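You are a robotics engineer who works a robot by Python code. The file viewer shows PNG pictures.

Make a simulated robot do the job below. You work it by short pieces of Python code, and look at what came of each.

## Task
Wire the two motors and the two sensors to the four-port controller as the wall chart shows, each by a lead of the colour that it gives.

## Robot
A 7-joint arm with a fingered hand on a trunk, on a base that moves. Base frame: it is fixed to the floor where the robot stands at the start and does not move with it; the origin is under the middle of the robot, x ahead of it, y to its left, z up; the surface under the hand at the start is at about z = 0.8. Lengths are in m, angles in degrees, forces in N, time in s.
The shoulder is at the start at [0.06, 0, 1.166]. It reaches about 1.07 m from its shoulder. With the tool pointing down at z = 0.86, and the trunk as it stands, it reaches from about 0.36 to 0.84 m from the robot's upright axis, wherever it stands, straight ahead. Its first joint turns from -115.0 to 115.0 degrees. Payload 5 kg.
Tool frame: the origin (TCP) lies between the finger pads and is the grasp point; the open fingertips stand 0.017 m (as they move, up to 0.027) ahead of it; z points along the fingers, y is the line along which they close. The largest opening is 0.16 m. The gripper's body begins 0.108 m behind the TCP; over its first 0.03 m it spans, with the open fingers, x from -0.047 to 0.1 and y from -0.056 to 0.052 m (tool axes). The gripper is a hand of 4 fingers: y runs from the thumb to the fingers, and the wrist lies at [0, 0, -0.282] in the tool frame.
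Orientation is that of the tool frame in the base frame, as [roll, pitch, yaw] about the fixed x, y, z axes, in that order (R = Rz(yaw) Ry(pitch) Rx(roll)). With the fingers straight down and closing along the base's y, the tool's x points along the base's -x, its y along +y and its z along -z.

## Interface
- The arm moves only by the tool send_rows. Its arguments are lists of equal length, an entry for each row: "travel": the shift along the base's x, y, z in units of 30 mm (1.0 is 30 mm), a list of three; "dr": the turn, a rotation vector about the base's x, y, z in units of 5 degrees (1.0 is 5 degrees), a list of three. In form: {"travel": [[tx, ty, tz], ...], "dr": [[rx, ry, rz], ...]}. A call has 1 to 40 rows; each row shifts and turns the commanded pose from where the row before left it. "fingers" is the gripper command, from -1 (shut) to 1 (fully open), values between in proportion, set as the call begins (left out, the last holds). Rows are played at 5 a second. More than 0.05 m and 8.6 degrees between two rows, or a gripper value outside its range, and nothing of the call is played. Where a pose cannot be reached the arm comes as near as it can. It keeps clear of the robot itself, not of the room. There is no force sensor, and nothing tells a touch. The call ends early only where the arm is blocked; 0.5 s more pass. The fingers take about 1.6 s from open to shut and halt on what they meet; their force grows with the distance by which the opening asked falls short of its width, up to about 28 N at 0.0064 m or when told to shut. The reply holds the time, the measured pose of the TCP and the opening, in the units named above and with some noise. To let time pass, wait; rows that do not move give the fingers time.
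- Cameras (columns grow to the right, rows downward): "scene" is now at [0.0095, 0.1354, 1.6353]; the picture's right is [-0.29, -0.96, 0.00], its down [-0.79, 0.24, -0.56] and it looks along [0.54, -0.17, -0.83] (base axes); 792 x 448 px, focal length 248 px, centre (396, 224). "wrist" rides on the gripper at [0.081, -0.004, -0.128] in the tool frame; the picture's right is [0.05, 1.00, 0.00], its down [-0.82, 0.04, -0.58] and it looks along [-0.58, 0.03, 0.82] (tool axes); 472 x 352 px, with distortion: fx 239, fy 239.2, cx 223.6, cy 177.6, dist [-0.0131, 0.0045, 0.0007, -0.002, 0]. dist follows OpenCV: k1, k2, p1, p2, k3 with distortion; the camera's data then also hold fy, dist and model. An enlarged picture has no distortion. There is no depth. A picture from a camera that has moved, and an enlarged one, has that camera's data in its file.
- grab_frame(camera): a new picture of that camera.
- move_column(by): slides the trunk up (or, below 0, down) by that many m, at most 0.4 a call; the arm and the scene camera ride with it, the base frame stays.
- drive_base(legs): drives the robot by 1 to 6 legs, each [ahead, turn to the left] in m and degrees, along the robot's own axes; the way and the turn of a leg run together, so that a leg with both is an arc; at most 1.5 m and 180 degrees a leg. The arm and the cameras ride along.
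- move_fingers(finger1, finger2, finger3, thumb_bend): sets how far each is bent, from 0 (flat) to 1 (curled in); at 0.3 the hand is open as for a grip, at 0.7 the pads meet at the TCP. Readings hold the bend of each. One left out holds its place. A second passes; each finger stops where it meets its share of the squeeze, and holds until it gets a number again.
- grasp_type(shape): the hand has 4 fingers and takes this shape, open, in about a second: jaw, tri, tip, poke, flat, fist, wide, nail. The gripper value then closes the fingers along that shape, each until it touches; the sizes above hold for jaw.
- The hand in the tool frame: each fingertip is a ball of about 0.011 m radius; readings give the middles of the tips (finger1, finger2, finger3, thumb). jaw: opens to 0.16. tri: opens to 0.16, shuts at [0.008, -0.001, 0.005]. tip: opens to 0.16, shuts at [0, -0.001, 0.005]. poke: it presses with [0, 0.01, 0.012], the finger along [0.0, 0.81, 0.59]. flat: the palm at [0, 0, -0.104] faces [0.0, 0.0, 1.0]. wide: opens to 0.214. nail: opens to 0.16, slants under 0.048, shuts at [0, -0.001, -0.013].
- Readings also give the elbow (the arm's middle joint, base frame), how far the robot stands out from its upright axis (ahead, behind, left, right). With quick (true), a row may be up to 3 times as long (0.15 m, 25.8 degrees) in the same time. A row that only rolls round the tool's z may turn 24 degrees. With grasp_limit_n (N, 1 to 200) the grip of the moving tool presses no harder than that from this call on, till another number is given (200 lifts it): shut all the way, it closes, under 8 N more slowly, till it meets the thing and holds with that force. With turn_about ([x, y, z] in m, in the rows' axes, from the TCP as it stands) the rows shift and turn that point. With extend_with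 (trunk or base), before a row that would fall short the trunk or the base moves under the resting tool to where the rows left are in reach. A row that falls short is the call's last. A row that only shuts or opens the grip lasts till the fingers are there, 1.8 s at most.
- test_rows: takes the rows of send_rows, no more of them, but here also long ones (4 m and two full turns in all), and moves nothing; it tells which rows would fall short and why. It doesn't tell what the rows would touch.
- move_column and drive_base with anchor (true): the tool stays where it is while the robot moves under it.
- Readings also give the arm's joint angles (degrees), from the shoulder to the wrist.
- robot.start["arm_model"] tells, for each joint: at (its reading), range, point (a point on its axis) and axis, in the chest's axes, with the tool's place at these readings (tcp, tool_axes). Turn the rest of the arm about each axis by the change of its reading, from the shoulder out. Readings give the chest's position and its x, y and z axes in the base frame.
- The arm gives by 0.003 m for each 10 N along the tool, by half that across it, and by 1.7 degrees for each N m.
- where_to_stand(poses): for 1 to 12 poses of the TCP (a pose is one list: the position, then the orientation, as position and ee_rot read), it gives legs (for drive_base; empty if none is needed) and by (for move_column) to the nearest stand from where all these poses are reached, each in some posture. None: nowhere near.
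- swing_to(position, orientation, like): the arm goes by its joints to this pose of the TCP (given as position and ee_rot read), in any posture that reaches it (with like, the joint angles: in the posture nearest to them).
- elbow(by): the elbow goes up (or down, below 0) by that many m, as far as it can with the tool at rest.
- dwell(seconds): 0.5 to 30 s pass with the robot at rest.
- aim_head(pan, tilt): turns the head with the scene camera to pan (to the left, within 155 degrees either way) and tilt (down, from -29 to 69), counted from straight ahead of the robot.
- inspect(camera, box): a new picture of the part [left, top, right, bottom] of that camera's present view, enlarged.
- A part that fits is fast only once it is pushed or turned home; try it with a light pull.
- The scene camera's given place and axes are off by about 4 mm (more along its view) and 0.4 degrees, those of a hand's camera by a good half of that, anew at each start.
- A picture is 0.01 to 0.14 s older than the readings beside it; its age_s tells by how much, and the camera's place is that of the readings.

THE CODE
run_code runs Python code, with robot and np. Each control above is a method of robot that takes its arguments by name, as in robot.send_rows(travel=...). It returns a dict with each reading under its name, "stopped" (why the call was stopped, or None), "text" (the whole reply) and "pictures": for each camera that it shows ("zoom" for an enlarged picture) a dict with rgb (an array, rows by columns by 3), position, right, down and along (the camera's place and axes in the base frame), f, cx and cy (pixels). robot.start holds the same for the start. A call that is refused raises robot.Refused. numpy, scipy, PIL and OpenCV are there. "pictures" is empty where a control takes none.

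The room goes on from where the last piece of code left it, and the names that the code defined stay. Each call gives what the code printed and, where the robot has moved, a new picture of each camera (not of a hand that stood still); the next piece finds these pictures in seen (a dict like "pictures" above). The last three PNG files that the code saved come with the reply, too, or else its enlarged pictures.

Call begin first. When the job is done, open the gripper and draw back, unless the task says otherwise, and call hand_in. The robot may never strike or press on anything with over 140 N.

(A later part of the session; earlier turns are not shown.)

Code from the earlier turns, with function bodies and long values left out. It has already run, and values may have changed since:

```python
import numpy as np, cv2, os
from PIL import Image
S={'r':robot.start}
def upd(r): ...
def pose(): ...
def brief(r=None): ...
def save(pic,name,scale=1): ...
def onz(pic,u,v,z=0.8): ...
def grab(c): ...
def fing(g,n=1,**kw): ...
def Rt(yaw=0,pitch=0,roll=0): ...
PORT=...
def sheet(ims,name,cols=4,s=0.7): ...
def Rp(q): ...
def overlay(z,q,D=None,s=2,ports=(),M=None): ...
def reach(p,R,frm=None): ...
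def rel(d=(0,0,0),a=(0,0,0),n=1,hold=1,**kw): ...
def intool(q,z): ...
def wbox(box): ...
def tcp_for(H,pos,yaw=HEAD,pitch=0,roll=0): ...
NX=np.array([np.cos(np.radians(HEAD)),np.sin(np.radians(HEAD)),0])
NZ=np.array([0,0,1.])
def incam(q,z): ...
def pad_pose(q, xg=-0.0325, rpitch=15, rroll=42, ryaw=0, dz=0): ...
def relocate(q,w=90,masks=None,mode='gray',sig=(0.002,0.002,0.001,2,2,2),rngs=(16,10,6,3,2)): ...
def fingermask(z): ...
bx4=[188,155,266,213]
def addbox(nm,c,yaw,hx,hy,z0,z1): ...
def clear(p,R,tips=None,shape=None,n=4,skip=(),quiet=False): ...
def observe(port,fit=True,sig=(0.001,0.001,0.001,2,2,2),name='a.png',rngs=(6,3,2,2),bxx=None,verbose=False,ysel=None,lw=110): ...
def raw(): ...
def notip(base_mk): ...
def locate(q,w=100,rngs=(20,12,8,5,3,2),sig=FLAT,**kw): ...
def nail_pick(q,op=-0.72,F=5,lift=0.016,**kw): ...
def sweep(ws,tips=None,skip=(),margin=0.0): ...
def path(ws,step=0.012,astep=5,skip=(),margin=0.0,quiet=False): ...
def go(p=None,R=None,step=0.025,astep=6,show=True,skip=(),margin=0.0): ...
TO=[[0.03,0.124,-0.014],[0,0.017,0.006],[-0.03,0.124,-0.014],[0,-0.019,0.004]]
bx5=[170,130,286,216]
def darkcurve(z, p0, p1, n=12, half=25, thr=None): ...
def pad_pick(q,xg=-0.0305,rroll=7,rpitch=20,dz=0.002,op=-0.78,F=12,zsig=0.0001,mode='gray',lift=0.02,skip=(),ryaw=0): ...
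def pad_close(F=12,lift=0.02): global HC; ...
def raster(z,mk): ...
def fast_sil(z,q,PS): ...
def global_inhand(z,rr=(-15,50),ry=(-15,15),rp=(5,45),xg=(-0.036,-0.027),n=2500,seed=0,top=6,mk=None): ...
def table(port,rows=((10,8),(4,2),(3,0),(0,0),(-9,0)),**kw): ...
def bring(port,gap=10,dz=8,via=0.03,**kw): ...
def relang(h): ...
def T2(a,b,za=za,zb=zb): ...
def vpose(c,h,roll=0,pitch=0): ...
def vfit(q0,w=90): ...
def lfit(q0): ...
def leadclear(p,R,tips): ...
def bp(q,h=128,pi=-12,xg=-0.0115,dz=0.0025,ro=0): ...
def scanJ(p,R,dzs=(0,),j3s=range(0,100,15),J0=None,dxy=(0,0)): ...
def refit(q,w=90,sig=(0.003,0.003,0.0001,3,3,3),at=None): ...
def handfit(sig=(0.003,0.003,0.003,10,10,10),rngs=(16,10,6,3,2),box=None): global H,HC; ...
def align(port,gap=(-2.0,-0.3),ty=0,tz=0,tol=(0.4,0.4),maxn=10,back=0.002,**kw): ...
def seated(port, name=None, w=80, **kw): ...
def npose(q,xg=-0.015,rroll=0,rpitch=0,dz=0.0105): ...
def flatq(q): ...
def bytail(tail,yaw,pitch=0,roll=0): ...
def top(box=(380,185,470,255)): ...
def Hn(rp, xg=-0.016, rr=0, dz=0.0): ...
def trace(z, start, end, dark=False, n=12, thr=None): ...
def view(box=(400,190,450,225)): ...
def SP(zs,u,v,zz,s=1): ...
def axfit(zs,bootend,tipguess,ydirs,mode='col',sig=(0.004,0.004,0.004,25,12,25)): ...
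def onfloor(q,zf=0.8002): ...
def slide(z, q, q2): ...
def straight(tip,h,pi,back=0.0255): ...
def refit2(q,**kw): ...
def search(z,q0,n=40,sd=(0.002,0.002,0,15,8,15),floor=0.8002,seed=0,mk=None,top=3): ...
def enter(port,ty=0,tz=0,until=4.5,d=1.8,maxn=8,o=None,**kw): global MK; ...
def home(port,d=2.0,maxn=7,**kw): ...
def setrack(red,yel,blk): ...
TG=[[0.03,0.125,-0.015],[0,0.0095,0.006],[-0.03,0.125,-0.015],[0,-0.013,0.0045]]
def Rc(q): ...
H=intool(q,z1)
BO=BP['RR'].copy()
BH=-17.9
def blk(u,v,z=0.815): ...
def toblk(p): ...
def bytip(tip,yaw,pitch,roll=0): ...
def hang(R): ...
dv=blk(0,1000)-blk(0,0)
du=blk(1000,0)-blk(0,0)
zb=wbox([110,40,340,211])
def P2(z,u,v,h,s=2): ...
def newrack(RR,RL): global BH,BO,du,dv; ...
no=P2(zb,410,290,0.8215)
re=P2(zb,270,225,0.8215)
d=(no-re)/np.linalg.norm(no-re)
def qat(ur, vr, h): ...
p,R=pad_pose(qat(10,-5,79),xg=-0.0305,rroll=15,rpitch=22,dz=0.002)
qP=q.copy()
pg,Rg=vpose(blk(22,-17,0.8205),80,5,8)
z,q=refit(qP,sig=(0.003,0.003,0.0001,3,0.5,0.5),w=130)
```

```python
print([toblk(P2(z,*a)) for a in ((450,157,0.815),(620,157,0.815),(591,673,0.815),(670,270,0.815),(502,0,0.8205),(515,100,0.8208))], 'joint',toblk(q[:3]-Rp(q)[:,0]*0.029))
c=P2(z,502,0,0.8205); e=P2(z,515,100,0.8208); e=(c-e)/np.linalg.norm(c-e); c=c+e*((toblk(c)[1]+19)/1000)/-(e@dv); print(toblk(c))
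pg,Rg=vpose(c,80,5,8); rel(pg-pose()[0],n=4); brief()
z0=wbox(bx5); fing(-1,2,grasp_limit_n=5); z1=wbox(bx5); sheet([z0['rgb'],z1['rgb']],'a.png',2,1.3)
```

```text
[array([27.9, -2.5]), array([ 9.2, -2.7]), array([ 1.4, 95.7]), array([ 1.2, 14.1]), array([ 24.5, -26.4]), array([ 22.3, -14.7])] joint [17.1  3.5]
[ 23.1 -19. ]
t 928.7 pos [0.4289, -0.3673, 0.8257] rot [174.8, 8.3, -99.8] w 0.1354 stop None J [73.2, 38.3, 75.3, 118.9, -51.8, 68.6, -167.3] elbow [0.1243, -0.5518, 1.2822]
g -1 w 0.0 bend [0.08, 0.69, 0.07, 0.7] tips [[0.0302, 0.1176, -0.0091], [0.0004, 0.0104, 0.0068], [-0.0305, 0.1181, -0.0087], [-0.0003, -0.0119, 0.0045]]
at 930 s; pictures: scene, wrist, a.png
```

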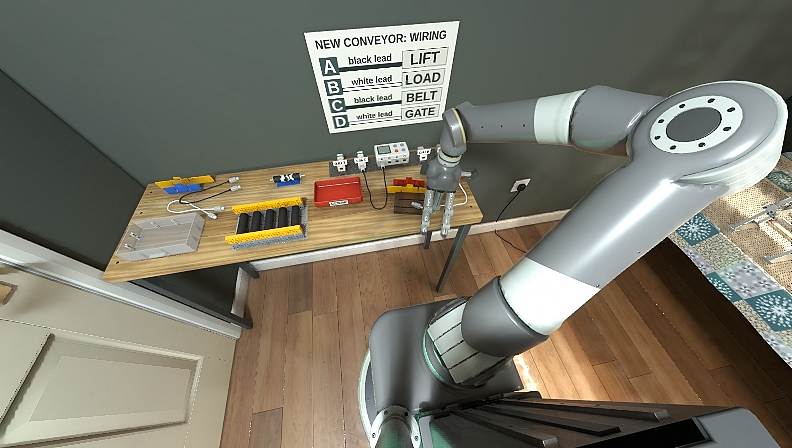

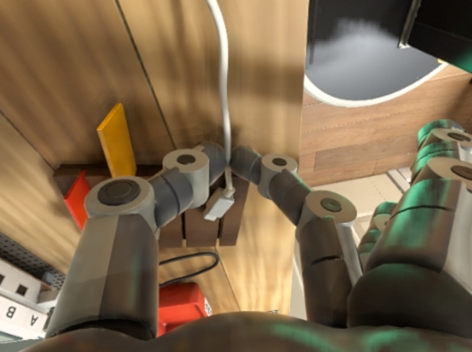

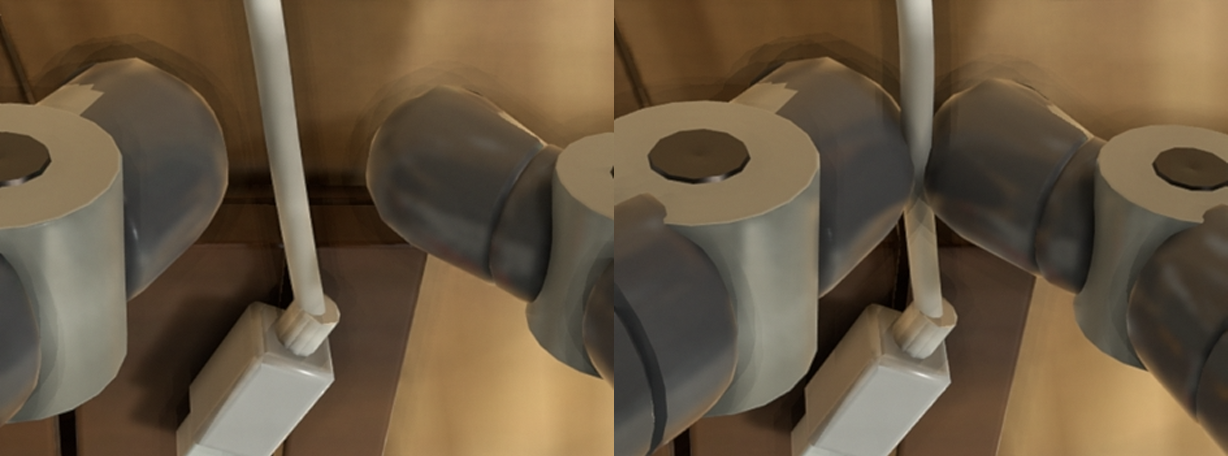

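```python
rel(-dv*0.015-du*0.001,n=5); brief()
q0=qat(17,-4,70); z,q=refit(q0,sig=(0.003,0.003,0.0001,8,0.5,0.5),w=100)
print('rear',toblk(q[:3]-Rp(q)[:,0]*0.022),'joint',toblk(q[:3]-Rp(q)[:,0]*0.029)); save({'rgb':overlay(z,q,s=2)},'a.png')
```

```text
t 931.5 pos [0.4233, -0.3809, 0.8265] rot [174.8, 8.3, -99.8] w 0.0 stop None J [75.6, 38.5, 76.0, 119.2, -52.3, 69.2, -168.8] elbow [0.1159, -0.5602, 1.2825]
score 0.92 [ 0.4358 -0.3296  0.8211 60.637   0.861   0.1477]
rear [16.6 -3.7] joint [ 14.3 -10.3]
at 932 s; pictures: scene, wrist, a.png
```

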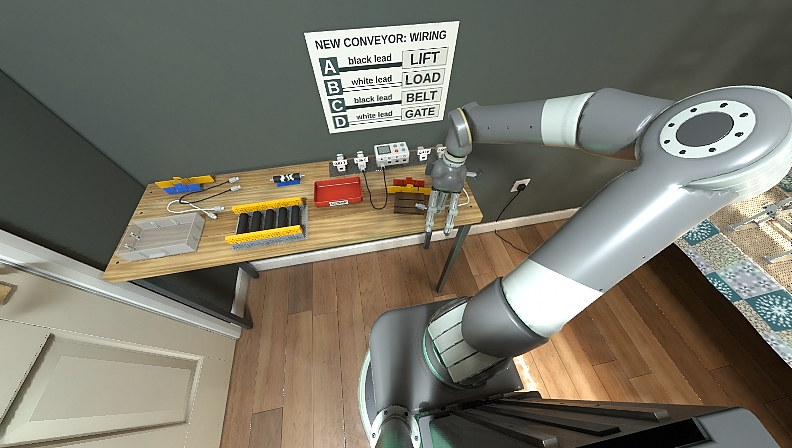

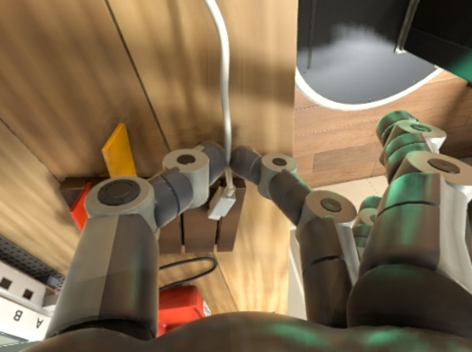

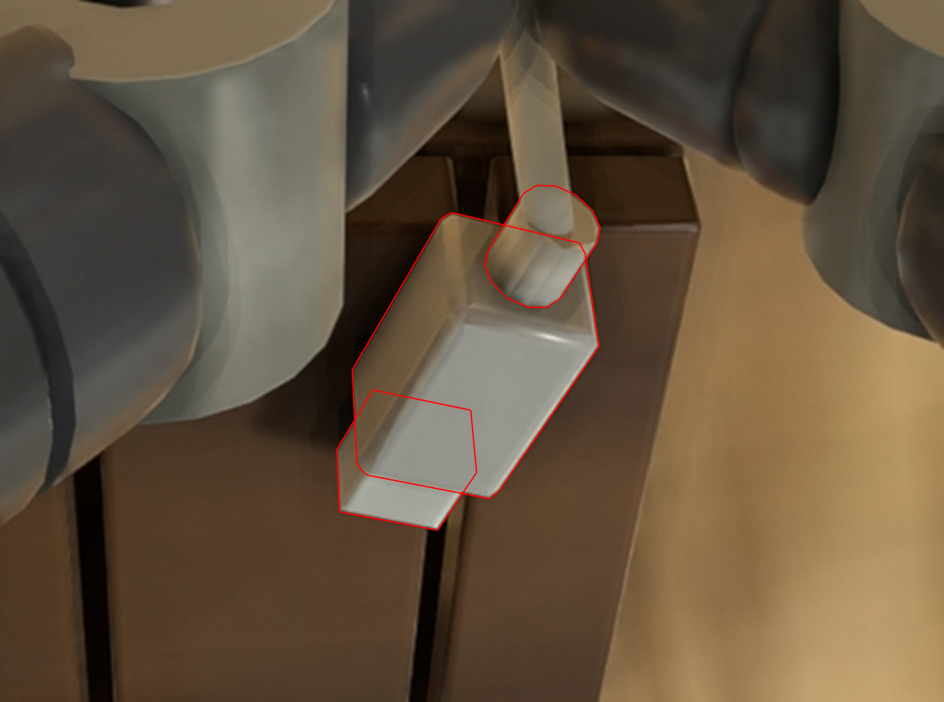

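```python
print(toblk(P2(z,699,228,0.815)),toblk(P2(z,600,701,0.815)))
rel(-dv*0.003,n=2); fing(-0.8,2); upd(robot.move_fingers(finger1=0,finger3=0))
z,q=refit(q,sig=(0.003,0.003,0.0001,4,0.5,0.5),w=100)
print('rear',toblk(q[:3]-Rp(q)[:,0]*0.022),'joint',toblk(q[:3]-Rp(q)[:,0]*0.029)); save({'rgb':overlay(z,q,s=2)},'a.png')
addbox('block',blk(71.2,47.4),BH,0.070,0.050,0.8,0.815)
for rr,rp,ry in ((13,20,0),(15,20,0),(17,20,0),(15,20,4)):
    p,R=pad_pose(q,xg=-0.0305,rroll=rr,rpitch=rp,dz=0.002,ryaw=ry); print(rr,rp,end=' '); clear(p,R,n=3); print('     closed',end=' '); clear(p,R,tips=TG,n=3)
```

```text
[ 0.9 -2.2] [ 0.9 69.9]
g -0.8 w 0.016 bend [0.01, 0.66, 0.02, 0.66] tips [[0.0303, 0.1253, -0.0147], [-0.0003, 0.0194, 0.0061], [-0.0298, 0.1233, -0.0138], [0.0004, -0.0203, 0.0039]]
score 0.94 [ 0.4359 -0.3305  0.8212 65.8762  0.4038 -0.1296]
rear [18.7 -5.1] joint [ 17.1 -11.9]
13 20 [(2.1, 'block', 'f2nail'), (3.4, 'table', 'thumbnail'), (5.9, 'yel', 'thumbdrum2')]
     closed [(1.0, 'block', 'f2nail'), (4.6, 'table', 'thumbnail'), (10.6, 'yel', 'thumbdrum2')]
15 20 [(2.6, 'block', 'f2nail'), (2.7, 'table', 'thumbnail'), (3.8, 'yel', 'thumb1')]
     closed [(1.0, 'block', 'f2nail'), (4.1, 'table', 'thumbnail'), (8.8, 'yel', 'thumb1')]
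17 20 [(1.4, 'yel', 'thumb1'), (1.9, 'table', 'thumbnail'), (3.1, 'block', 'f2nail')]
     closed [(0.9, 'block', 'f2nail'), (3.6, 'table', 'thumbnail'), (6.3, 'yel', 'thumb1')]
15 20 [(1.1, 'yel', 'thumbdrum2'), (2.7, 'table', 'thumbnail'), (2.8, 'block', 'thumb0')]
     closed [(1.6, 'block', 'f2nail'), (4.2, 'table', 'thumbnail'), (6.2, 'yel', 'thumbdrum2')]
at 935 s; pictures: scene, wrist, a.png
```

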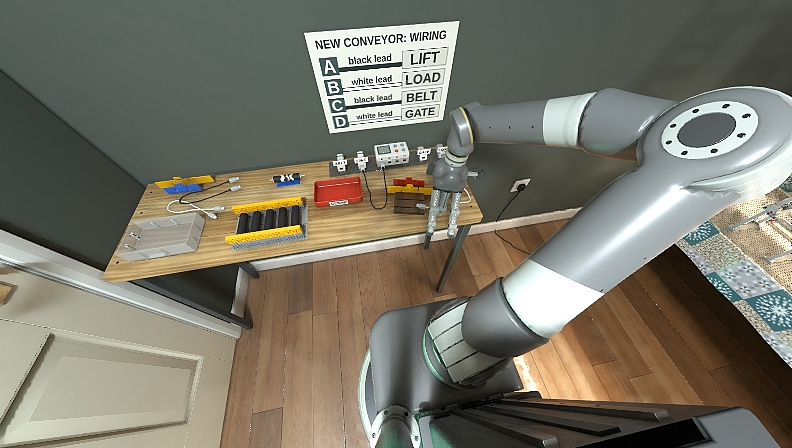

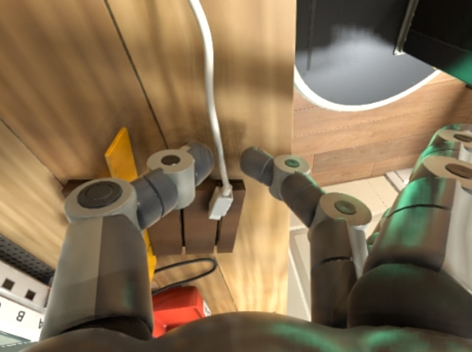

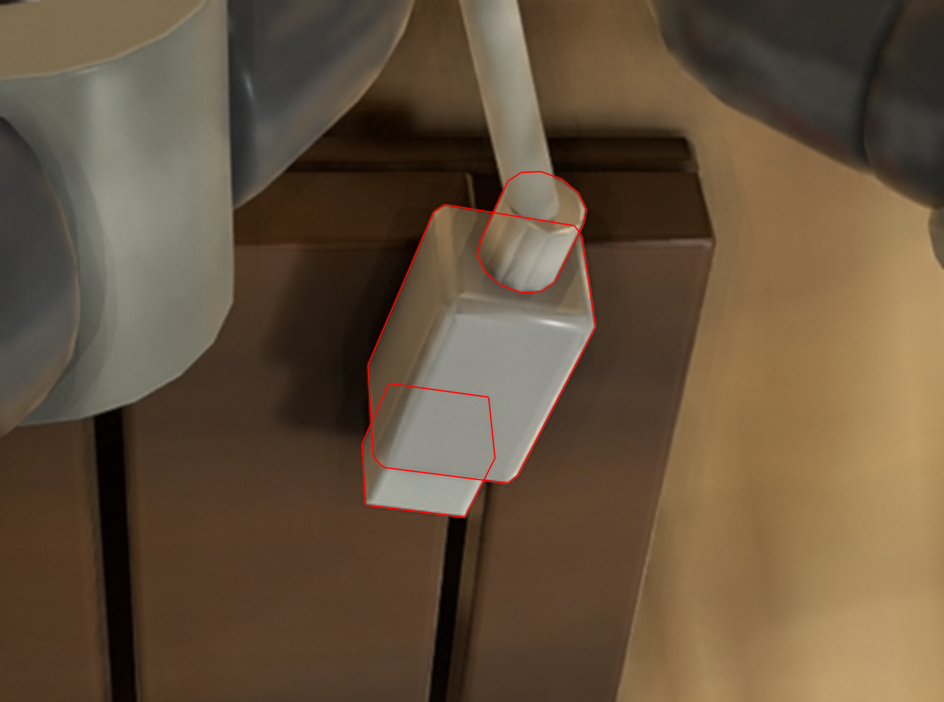

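```python
qP=q.copy(); qP[4]=0; qP[5]=0
p0,R0=pose(); rel([0,0,0.02],n=3)
q2=pad_pick(qP,xg=-0.0305,rroll=15,rpitch=20,dz=0.0015,mode='col')
Image.fromarray(overlay(S['z0'],q2,s=2)).save('a.png'); clear(*pose())
```

```text
[(0.7, 'block', 'f2nail'), (2.3, 'table', 'thumbnail'), (3.9, 'yel', 'thumbdrum2'), (40.2, 'red', 'thumbdrum2')]
g -0.78 w 0.0174 bend [0.01, 0.66, 0.02, 0.66] tips [[0.03, 0.1232, -0.0148], [-0.0003, 0.0194, 0.0061], [-0.0298, 0.1233, -0.0138], [0.0004, -0.0203, 0.0039]]
t 937.2 pos [0.4237, -0.3683, 0.8668] rot [164.2, 19.2, -119.9] w 0.0173 stop None J [82.6, 45.0, 81.2, 114.6, -43.8, 75.7, -162.6] elbow [0.0921, -0.5996, 1.2565]
q [ 0.4355 -0.3331  0.8212] [65.9  1.   0.1] n 105 med 0.03 sd [0.05 0.13 0.1 ] [0.2 0.3 0.4]
q [ 0.4349 -0.3328  0.8212] [65.9  0.8 -0.3] n 133 med 0.18 sd [0.05 0.15 0.09] [0.1 0.2 0.3]
[ -1.8   2.1 -12.4]
q [ 0.4338 -0.3326  0.8211] [65.9  0.8  0.3] n 123 med 0.24 sd [0.05 0.16 0.09] [0.1 0.2 0.3]
left [-2.8  3.3 -1.8]
t 939.5 pos [0.4243, -0.3658, 0.8291] rot [164.1, 19.0, -119.8] w 0.0173 stop None J [80.2, 47.4, 77.3, 116.8, -45.1, 70.2, -160.0] elbow [0.1079, -0.6088, 1.2428]
q [ 0.4339 -0.3318  0.8211] [61.6  1.2  0.5] n 125 med 0.28 sd [0.05 0.16 0.1 ] [0.1 0.2 0.4]
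left [ 2.4 -0.4 -1.8]
[(4.0, 'table', 'thumbnail'), (6.0, 'block', 'f2_0'), (6.2, 'yel', 'thumb1'), (43.9, 'red', 'thumbdrum2')]
at 940 s; pictures: scene, wrist, a.png
```

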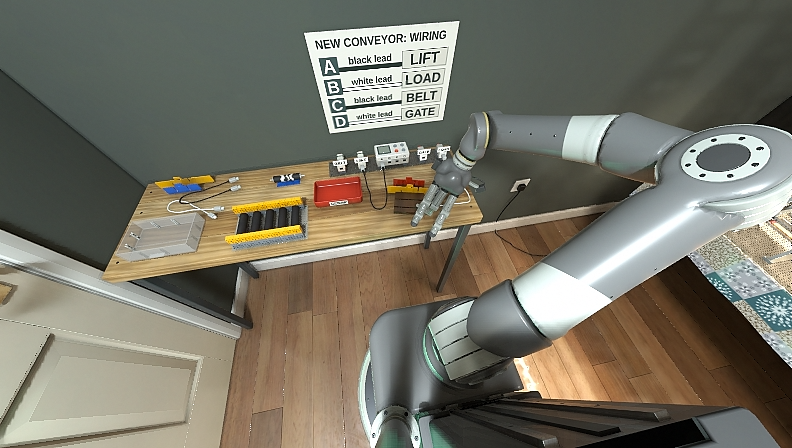

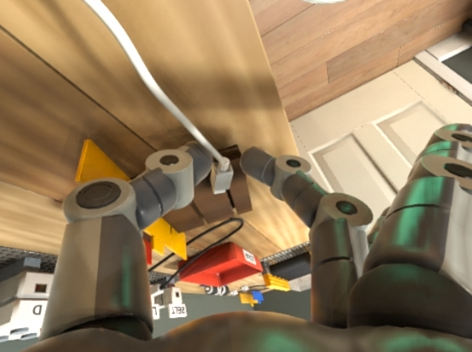

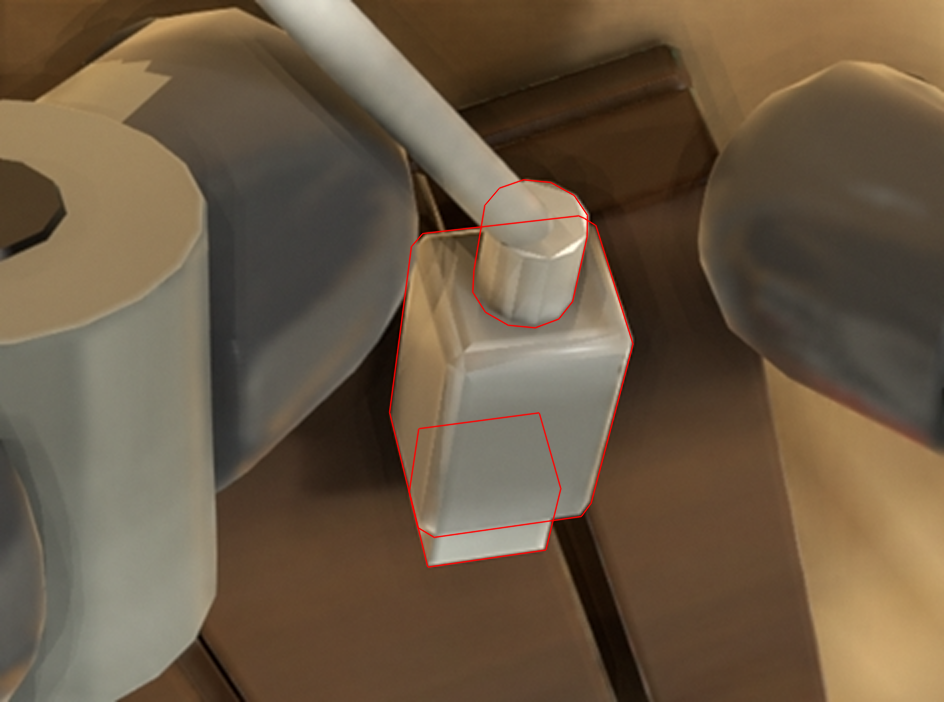

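```python
def pinch_err(q,tgt=(-0.0305,0,0.0015)):
    p0,R0=pose(); c=p0+R0@np.array([0,-0.0003,0.0051]); qq=np.array(q); 
    e=Rp(qq).T@(c-qq[:3]); print('pinch in plug',np.round(e*1000,1)); return Rp(qq)@(np.array(tgt)-e)
d=pinch_err(q2); print(d)
rel(d,n=2)
z0,q2=relocate(q2,masks=fingermask,sig=(0.003,0.003,0.0001,3,1,1),mode='col'); d=pinch_err(q2); brief(); print(relang(intool(q2,z0)))
S['q0']=q2; S['z0']=z0; S['im0']=overlay(z0,q2,s=1); Image.fromarray(overlay(z0,q2,s=2)).save('a.png')
```

```text
pinch in plug [-31.3  -0.    2.6]
[ 0.0003  0.0007 -0.0011]
q [ 0.4349 -0.3334  0.821 ] [61.7  1.6  0.9] n 134 med 0.5 sd [0.05 0.16 0.1 ] [0.2 0.2 0.4]
pinch in plug [-28.4  -0.    0.6]
t 941.4 pos [0.4216, -0.3604, 0.8271] rot [164.1, 19.1, -119.8] w 0.0173 stop None J [80.2, 47.3, 77.4, 117.5, -45.0, 69.6, -159.4] elbow [0.1073, -0.6069, 1.2442]
[14.1  4.1 20.3]
at 941 s; pictures: scene, wrist, a.png
```

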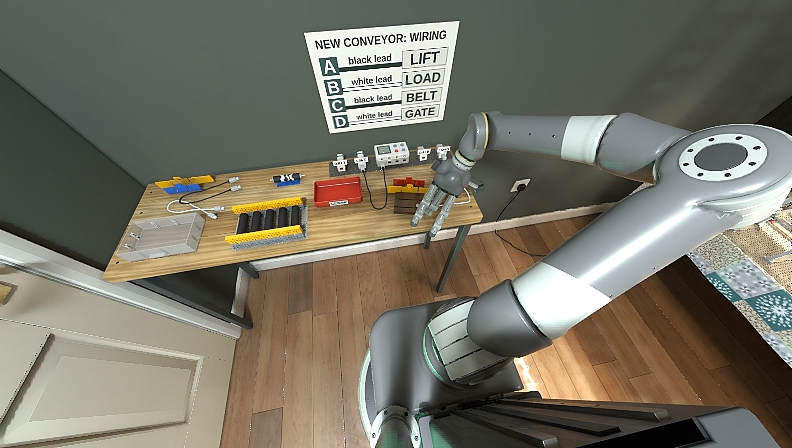

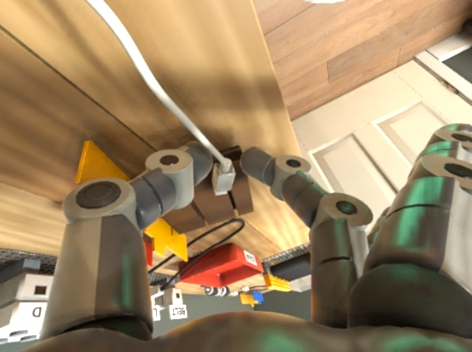

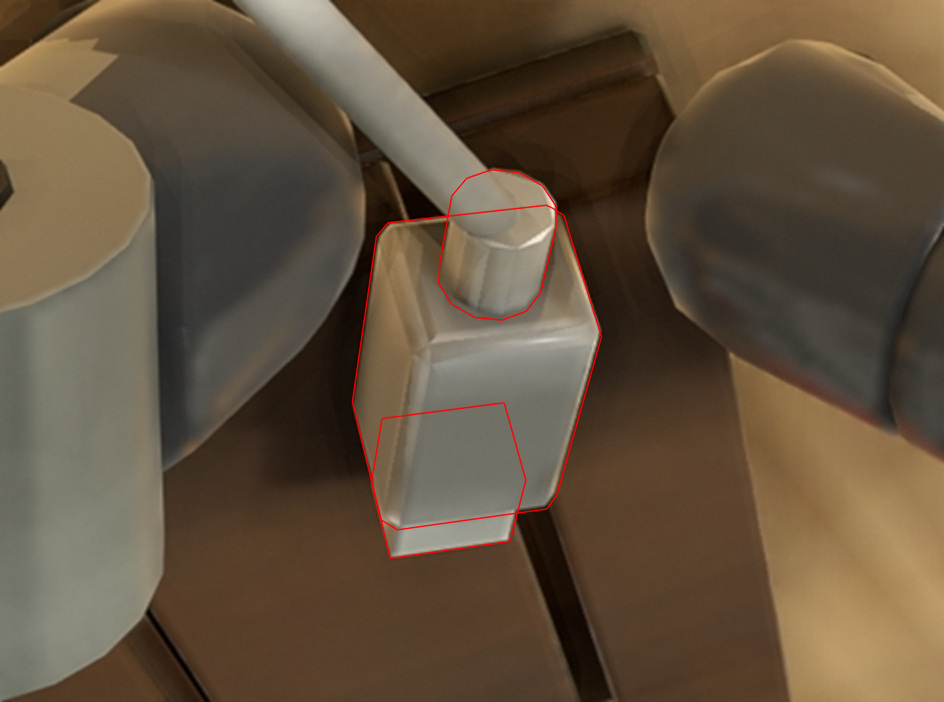

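```python
HC=incam(q2,z0)
for i in range(3): z,q=handfit(sig=(0.004,0.004,0.004,4,4,4),rngs=(6,3,2,2),box=bx4)
print(np.mean([grab('wrist')['position']*0+pose()[0] for i in range(6)],0))
Image.fromarray(overlay(z,q,s=2)).save('a.png')
```

```text
score 0.94 q [ 0.4356 -0.3308  0.8194 60.8417  0.3346 -0.1603] rel [15.2  4.6 18.9] pinch in plug [-31.1  -1.2   3.2] dep 185.9
score 0.93 q [ 0.4356 -0.3308  0.8193 60.8491  0.3104 -0.2684] rel [15.3  4.6 18.9] pinch in plug [-31.2  -1.3   3.3] dep 186.0
score 0.93 q [ 0.4356 -0.3308  0.8193 60.8411  0.3069 -0.2744] rel [15.3  4.6 18.9] pinch in plug [-31.2  -1.3   3.3] dep 186.0
[ 0.4216 -0.3604  0.8271]
at 941 s; pictures: a.png
```

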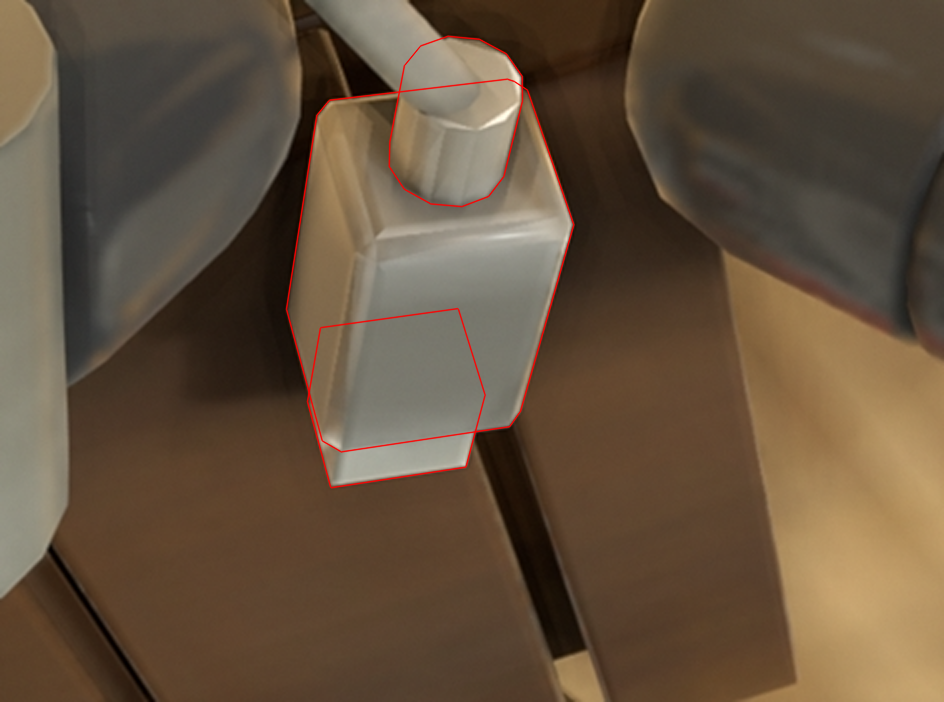

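```python
d=Rp(q)@np.array([0.0009,0.0008,-0.0014]); rel(d,n=2)
z,q=handfit(sig=(0.004,0.004,0.004,4,4,4),rngs=(12,6,3,2,2),box=bx4); brief()
ims=[overlay(z,q,s=1)]; Image.fromarray(ims[0]).save('a.png')
```

```text
score 0.95 q [ 0.4348 -0.3313  0.8203 60.8905  0.456  -0.251 ] rel [15.1  4.4 19.1] pinch in plug [-30.   -1.7   0.9] dep 184.2
t 942.1 pos [0.4218, -0.3601, 0.8258] rot [164.3, 19.1, -119.9] w 0.0177 stop None J [79.9, 47.4, 77.3, 117.5, -45.0, 69.3, -159.1] elbow [0.1082, -0.6085, 1.2412]
at 942 s; pictures: scene, wrist, a.png
```

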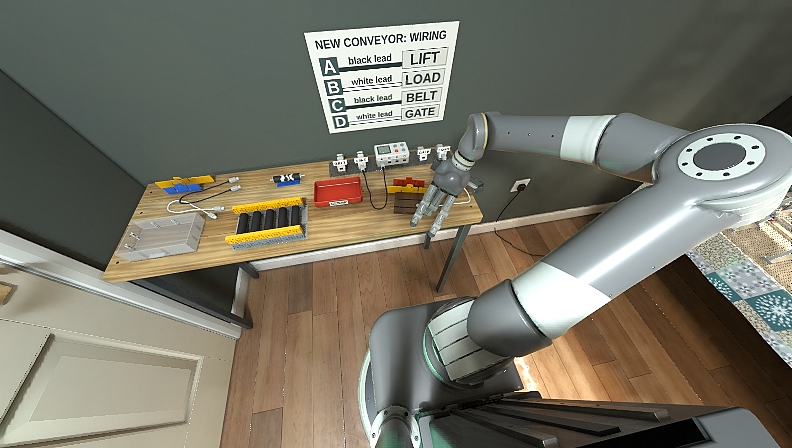

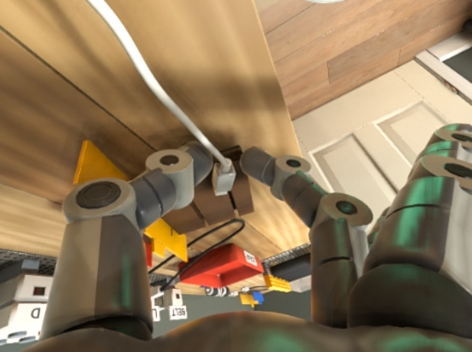

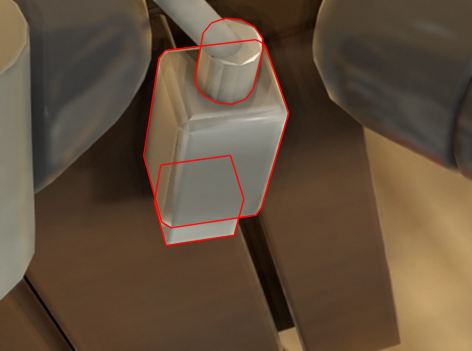

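```python
S['q0']=q; S['z0']=z; S['im0']=overlay(z,q,s=1)
pad_close(F=12,lift=0.02); upd(robot.move_fingers(finger1=0,finger3=0))
z,q=handfit(box=bx4); Image.fromarray(overlay(z,q,s=2)).save('b.png')
```

```text
g -1 w 0.0017 bend [0.06, 0.68, 0.05, 0.7] tips [[0.0299, 0.1184, -0.0093], [-0.0001, 0.0163, 0.0061], [-0.0311, 0.1203, -0.0108], [0.0003, -0.0087, 0.0045]]
g -1 w 0.0007 bend [0.2, 0.68, 0.12, 0.7] tips [[0.0297, 0.1041, -0.0003], [-0.0003, 0.0154, 0.0061], [-0.0297, 0.112, -0.0042], [0.0003, -0.0087, 0.0045]]
[[0.0296, 0.1202, -0.0104], [-0.0003, 0.0154, 0.0061], [-0.0292, 0.1021, 0.0024], [0.0003, -0.0087, 0.0045]]
score 0.18 q [  0.4336  -0.3293   0.8397  53.2163 -20.7446   7.7993] rel [10.6  5.9 -3.5] pinch in plug [-27.1  -1.8  10.8] dep 183.6
at 948 s; pictures: scene, wrist, a.png, b.png
```

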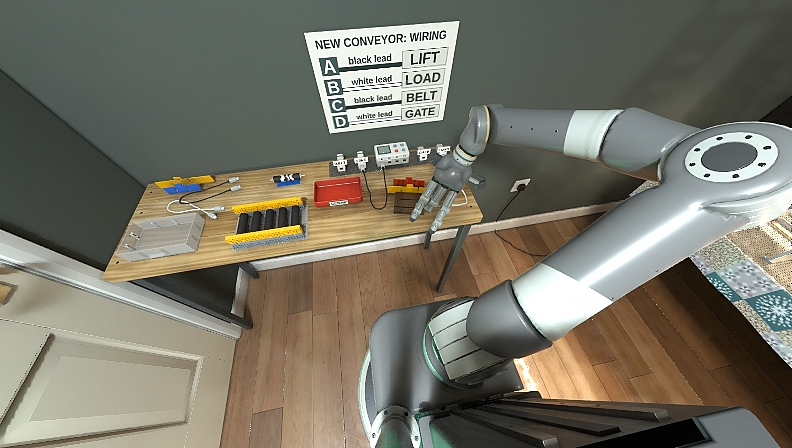

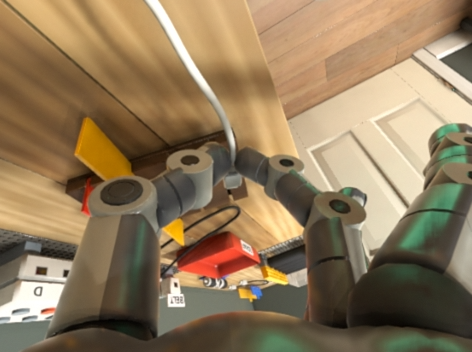

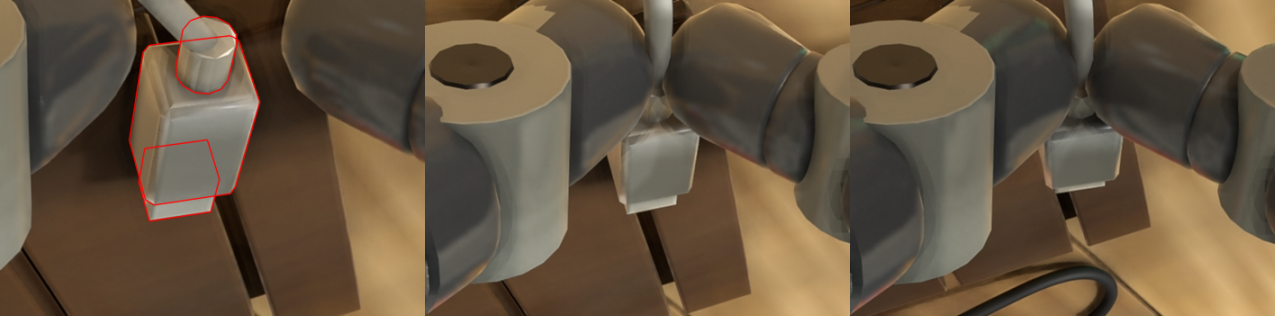

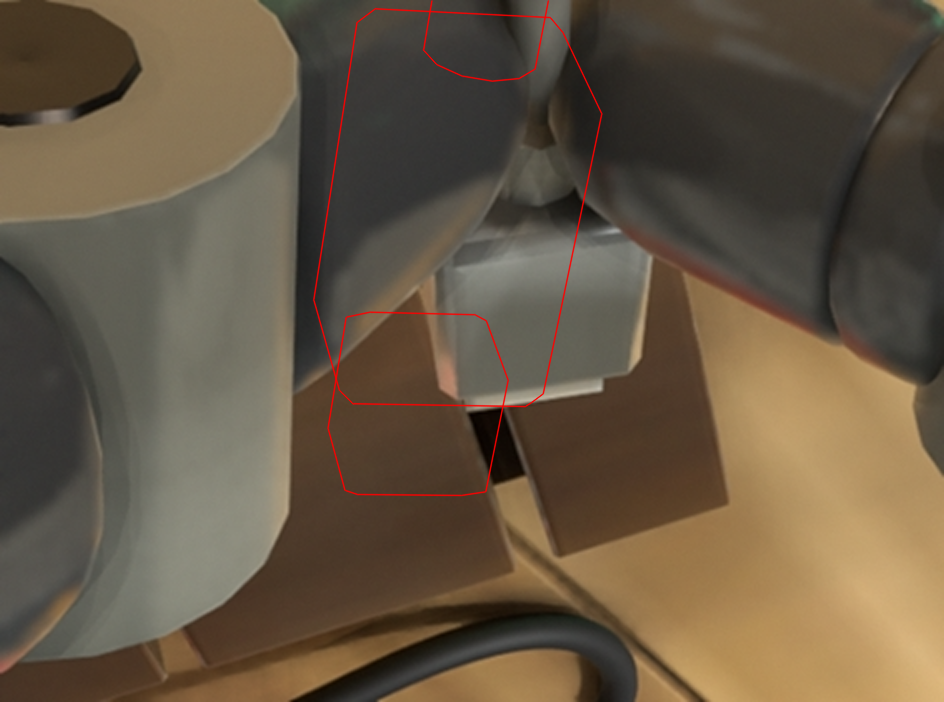

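```python
upd(robot.move_fingers(finger1=0,finger3=0))
z=wbox(bx4); q=global_inhand(z,rr=(0,30),ry=(-15,15),rp=(10,45),xg=(-0.035,-0.028)); HC=incam(q,z)
z,q=handfit(box=bx4,rngs=(6,3,2,2)); print(S['r']['fingertips'])
sheet([overlay(z,q,s=1),top((405,190,445,215))],'a.png',1,1.2)
```

```text
0.89 rel roll,yaw,pitch [10.5 -3.8 30.4] pinch in plug [-29.9  -1.3  -1.8] dep 186.8
0.89 rel roll,yaw,pitch [10.5 -3.8 30.3] pinch in plug [-29.8  -1.3  -1.8] dep 186.7
0.89 rel roll,yaw,pitch [10.7 -3.7 30.4] pinch in plug [-30.2  -1.3  -1.7] dep 187.2
score 0.9 q [ 0.4269 -0.326   0.8371 72.0516  9.1383  5.2194] rel [10.6 -3.8 30.3] pinch in plug [-29.7  -1.2  -1.9] dep 186.6
[[0.0303, 0.1268, -0.0172], [-0.0003, 0.0154, 0.0061], [-0.0296, 0.0904, 0.0091], [0.0003, -0.0087, 0.0045]]
at 950 s; pictures: scene, wrist, a.png
```

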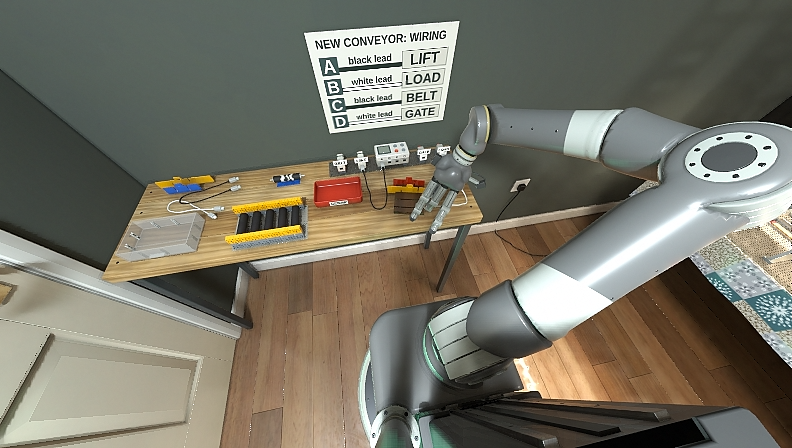

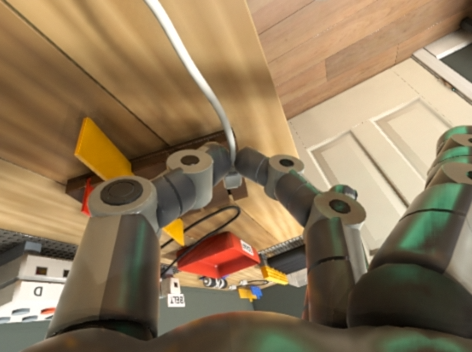

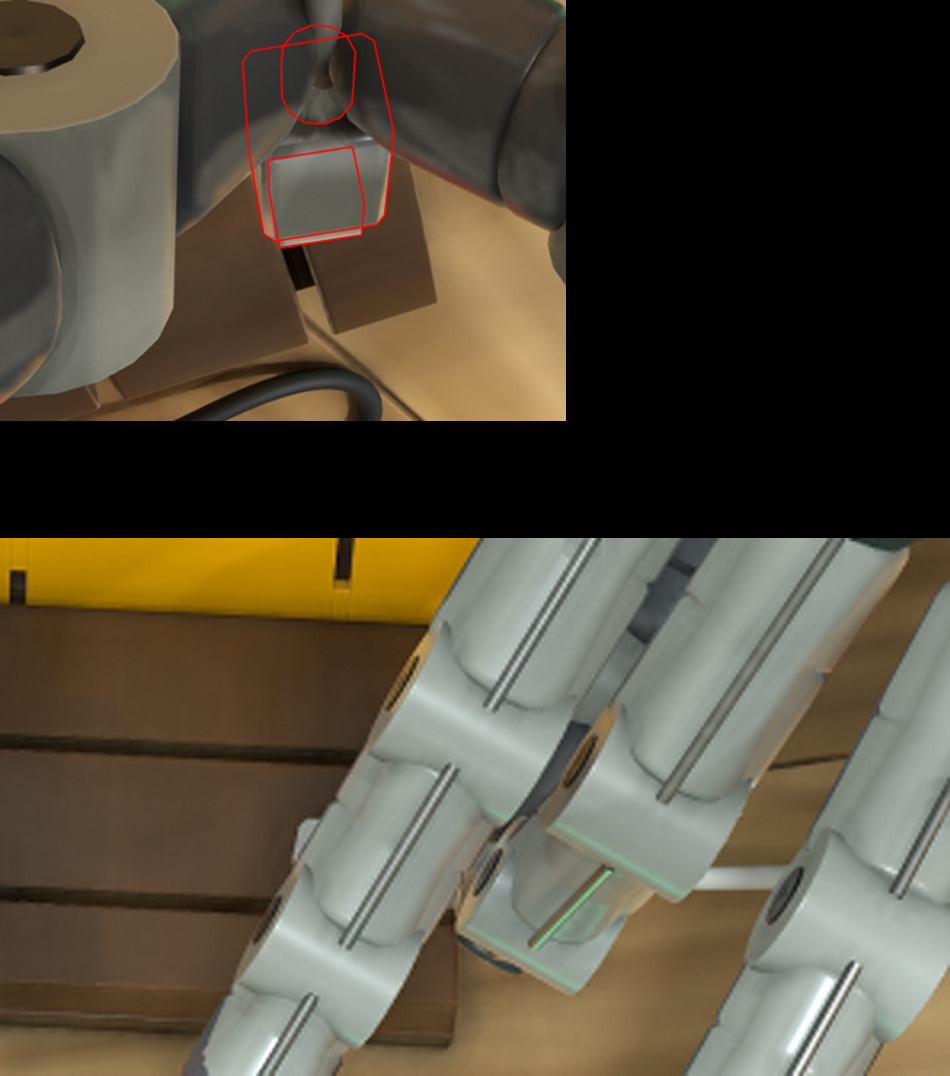

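```python
print(S['r']['bend']); 
for v in (0.0,0.0):
    r=upd(robot.move_fingers(finger3=v)); print(r['bend'],r['fingertips'],r['stopped'])
print(r['text'][:900])
```

```text
[0.0, 0.68, 0.28, 0.7]
[0.0, 0.68, 0.19, 0.7] [[0.0297, 0.1262, -0.016], [-0.0003, 0.0154, 0.0061], [-0.0303, 0.1018, 0.0019], [0.0003, -0.0087, 0.0045]] None
[0.0, 0.68, 0.22, 0.7] [[0.0297, 0.1262, -0.016], [-0.0003, 0.0154, 0.0061], [-0.0302, 0.0985, 0.0049], [0.0003, -0.0087, 0.0045]] None
clock: 952.3
position: [0.4228, -0.3583, 0.8437]
ee_rot: [164.2, 19.1, -119.7]
grip_width: 0.1249
shape: fingers
bend: [0.0, 0.68, 0.22, 0.7]
fingertips: [[0.0297, 0.1262, -0.016], [-0.0003, 0.0154, 0.0061], [-0.0302, 0.0985, 0.0049], [0.0003, -0.0087, 0.0045]]
joint angles: [81.2, 46.1, 79.5, 116.9, -44.1, 71.7, -160.1]
elbow: [0.097, -0.6011, 1.2498]
trunk travel left (down, up): [-0.595, 0.395]
robot x, y, heading: [-0.0589, -0.3404, 2.8]
stands out: [0.547, 0.302, 0.345, 0.36]
chest position: [-0.0555, -0.3356, 0.9846]
chest axes: [[0.9986, 0.0525, -0.0001], [-0.0525, 0.9986, 0.0001], [0.0001, -0.0001, 1.0]]
head pan, tilt: [-10.0, 56.1]
at 952 s; pictures: scene, wrist
```

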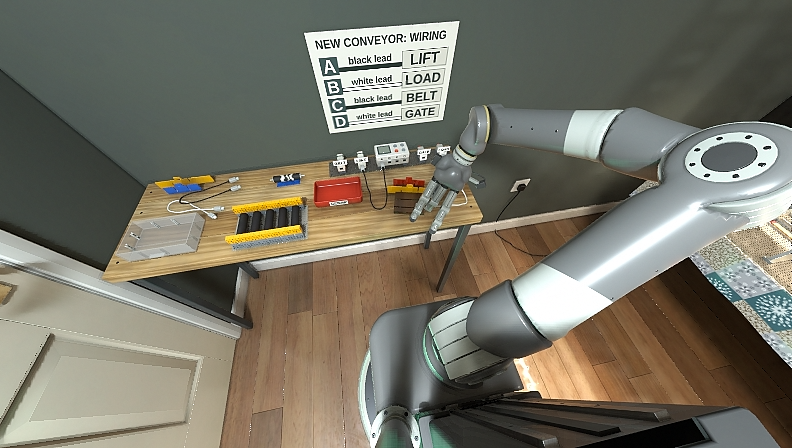

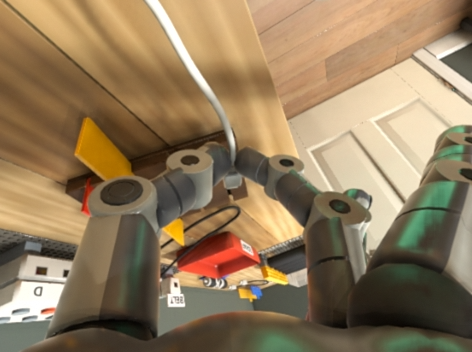

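```python
for i in range(5):
    r=upd(robot.dwell(seconds=0.5)); print(r['bend'],r['fingertips'][2])
r=upd(robot.move_fingers(finger3=0.25)); print(r['bend'],r['fingertips'])
r=upd(robot.move_fingers(finger3=0.0)); print(r['bend'],r['fingertips'])
r=upd(robot.dwell(seconds=1)); print(r['bend'],r['fingertips'][2])
```

```text
[0.0, 0.68, 0.25, 0.7] [-0.0303, 0.0945, 0.0071]
[0.0, 0.68, 0.29, 0.7] [-0.0305, 0.089, 0.0094]
[0.0, 0.68, 0.28, 0.7] [-0.0305, 0.089, 0.0094]
[0.0, 0.68, 0.27, 0.7] [-0.0307, 0.0931, 0.0072]
[0.0, 0.68, 0.2, 0.7] [-0.0308, 0.102, 0.0019]
[0.0, 0.68, 0.22, 0.7] [[0.0297, 0.1262, -0.016], [-0.0003, 0.0154, 0.0061], [-0.0297, 0.0981, 0.0038], [0.0003, -0.0087, 0.0045]]
[0.0, 0.68, 0.26, 0.7] [[0.0297, 0.1262, -0.016], [-0.0003, 0.0154, 0.0061], [-0.0293, 0.0931, 0.0068], [0.0003, -0.0087, 0.0045]]
[0.0, 0.68, 0.24, 0.7] [-0.0304, 0.097, 0.0055]
at 958 s; pictures: scene, wrist
```

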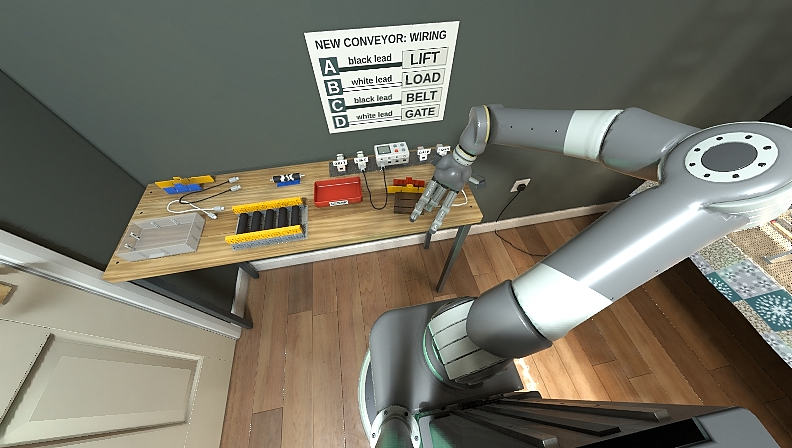

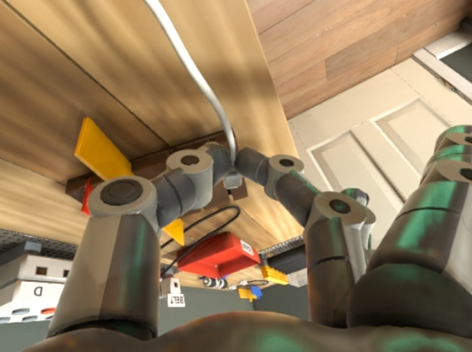

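```python
fing(-1,3,grasp_limit_n=15)
for i in range(3):
    r=upd(robot.dwell(seconds=0.5)); print(r['bend'],r['fingertips'][2])
for i in range(3):
    r=upd(robot.move_fingers(finger1=0,finger3=0.0)); print(r['bend'],r['fingertips'])
z,q=handfit(box=bx4,rngs=(10,6,3,2,2))
```

```text
g -1 w 0.0006 bend [0.17, 0.68, 0.16, 0.7] tips [[0.0296, 0.1064, -0.0007], [-0.0003, 0.0154, 0.0061], [-0.0306, 0.1093, -0.0016], [0.0003, -0.0087, 0.0045]]
[0.24, 0.68, 0.21, 0.7] [-0.0307, 0.1018, 0.0014]
[0.27, 0.68, 0.27, 0.7] [-0.0297, 0.0952, 0.0046]
[0.27, 0.68, 0.27, 0.7] [-0.0303, 0.0949, 0.005]
[0.05, 0.68, 0.06, 0.7] [[0.03, 0.1208, -0.0124], [-0.0003, 0.0154, 0.0061], [-0.0296, 0.1206, -0.0113], [0.0003, -0.0087, 0.0045]]
[0.0, 0.68, 0.0, 0.7] [[0.0298, 0.1267, -0.0163], [-0.0003, 0.0154, 0.0061], [-0.0304, 0.124, -0.0147], [0.0003, -0.0087, 0.0045]]
[0.0, 0.68, 0.0, 0.7] [[0.0298, 0.1267, -0.0172], [-0.0003, 0.0154, 0.0061], [-0.0299, 0.1277, -0.0178], [0.0003, -0.0087, 0.0045]]
score 0.9 q [ 0.427  -0.3258  0.8369 72.1985  9.1193  6.8869] rel [ 8.9 -4.  30.3] pinch in plug [-29.9  -1.2  -1.6] dep 186.9
at 964 s; pictures: scene, wrist, 2176_zoom.png
```

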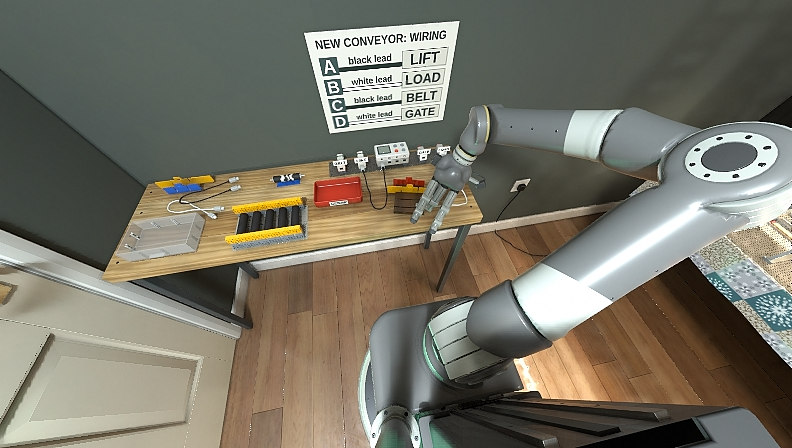

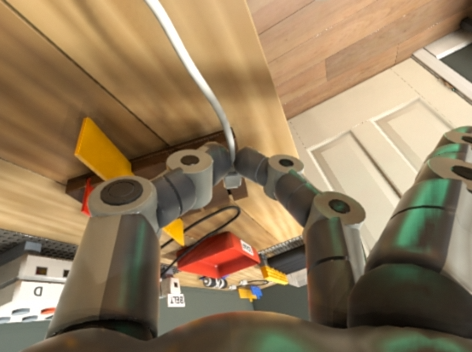

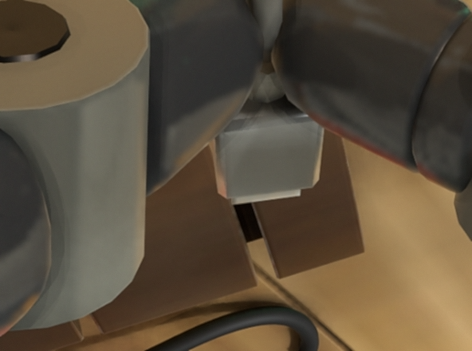

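```python
table('B'); p,R=tcp_for(H,PORT['B']-NX*0.019+NZ*0.008); print(hang(R)); print(reach(p+[0,0,0.03],R)); scanJ(p,R,j3s=(0,30,60,80))
```

```text
10 8 [(6.5, 'bootA', 'f2_0'), (17.0, 'plugA', 'f2_0'), (17.6, 'redtab', 'thumbdrum2'), (21.1, 'red', 'thumbdrum1')]
4 2 [(0.0, 'bootA', 'f2_0'), (11.1, 'plugA', 'f2_0'), (16.3, 'LIFTlab', 'f3_0'), (18.1, 'tray3', 'f1_0')]
3 0 [(-1.8, 'bootA', 'f2_0'), (10.2, 'plugA', 'f2_0'), (14.3, 'LIFTlab', 'f3_0'), (16.1, 'tray3', 'f1_0')]
0 0 [(-3.3, 'bootA', 'f2_0'), (7.3, 'plugA', 'f2_0'), (12.0, 'LIFTlab', 'f3_0'), (16.1, 'tray3', 'f1_0')]
-9 0 [(-3.8, 'bootA', 'f2_0'), (-1.1, 'plugA', 'f2_0'), (6.1, 'LIFTlab', 'f3_0'), (16.1, 'tray3', 'f1_0')]
[-5.2 29.3 10.2]
every row is in reach
fingertips at the last pose, as now bent (base frame): [[0.55, -0.139, 0.898], [0.588, -0.249, 0.875], [0.602, -0.143, 0.928], [0.587, -0.273, 0.873]]
0 0 [  -1.   16.    0.  121.   19.   16. -109.] 0.0 [ 0.15 -0.32  1.35]
0 30 [  26.   18.   30.  121. -189.  -16.  112.] 0.0 [ 0.15 -0.37  1.34]
0 60 [ 50.  28.  60. 121. -62.  25. -41.] 0.0 [ 0.16 -0.45  1.32]
0 80 [ 61.  46.  80. 121. -92.  46. -33.] 0.0 [ 0.19 -0.55  1.25]
at 964 s; pictures: scene, wrist
```

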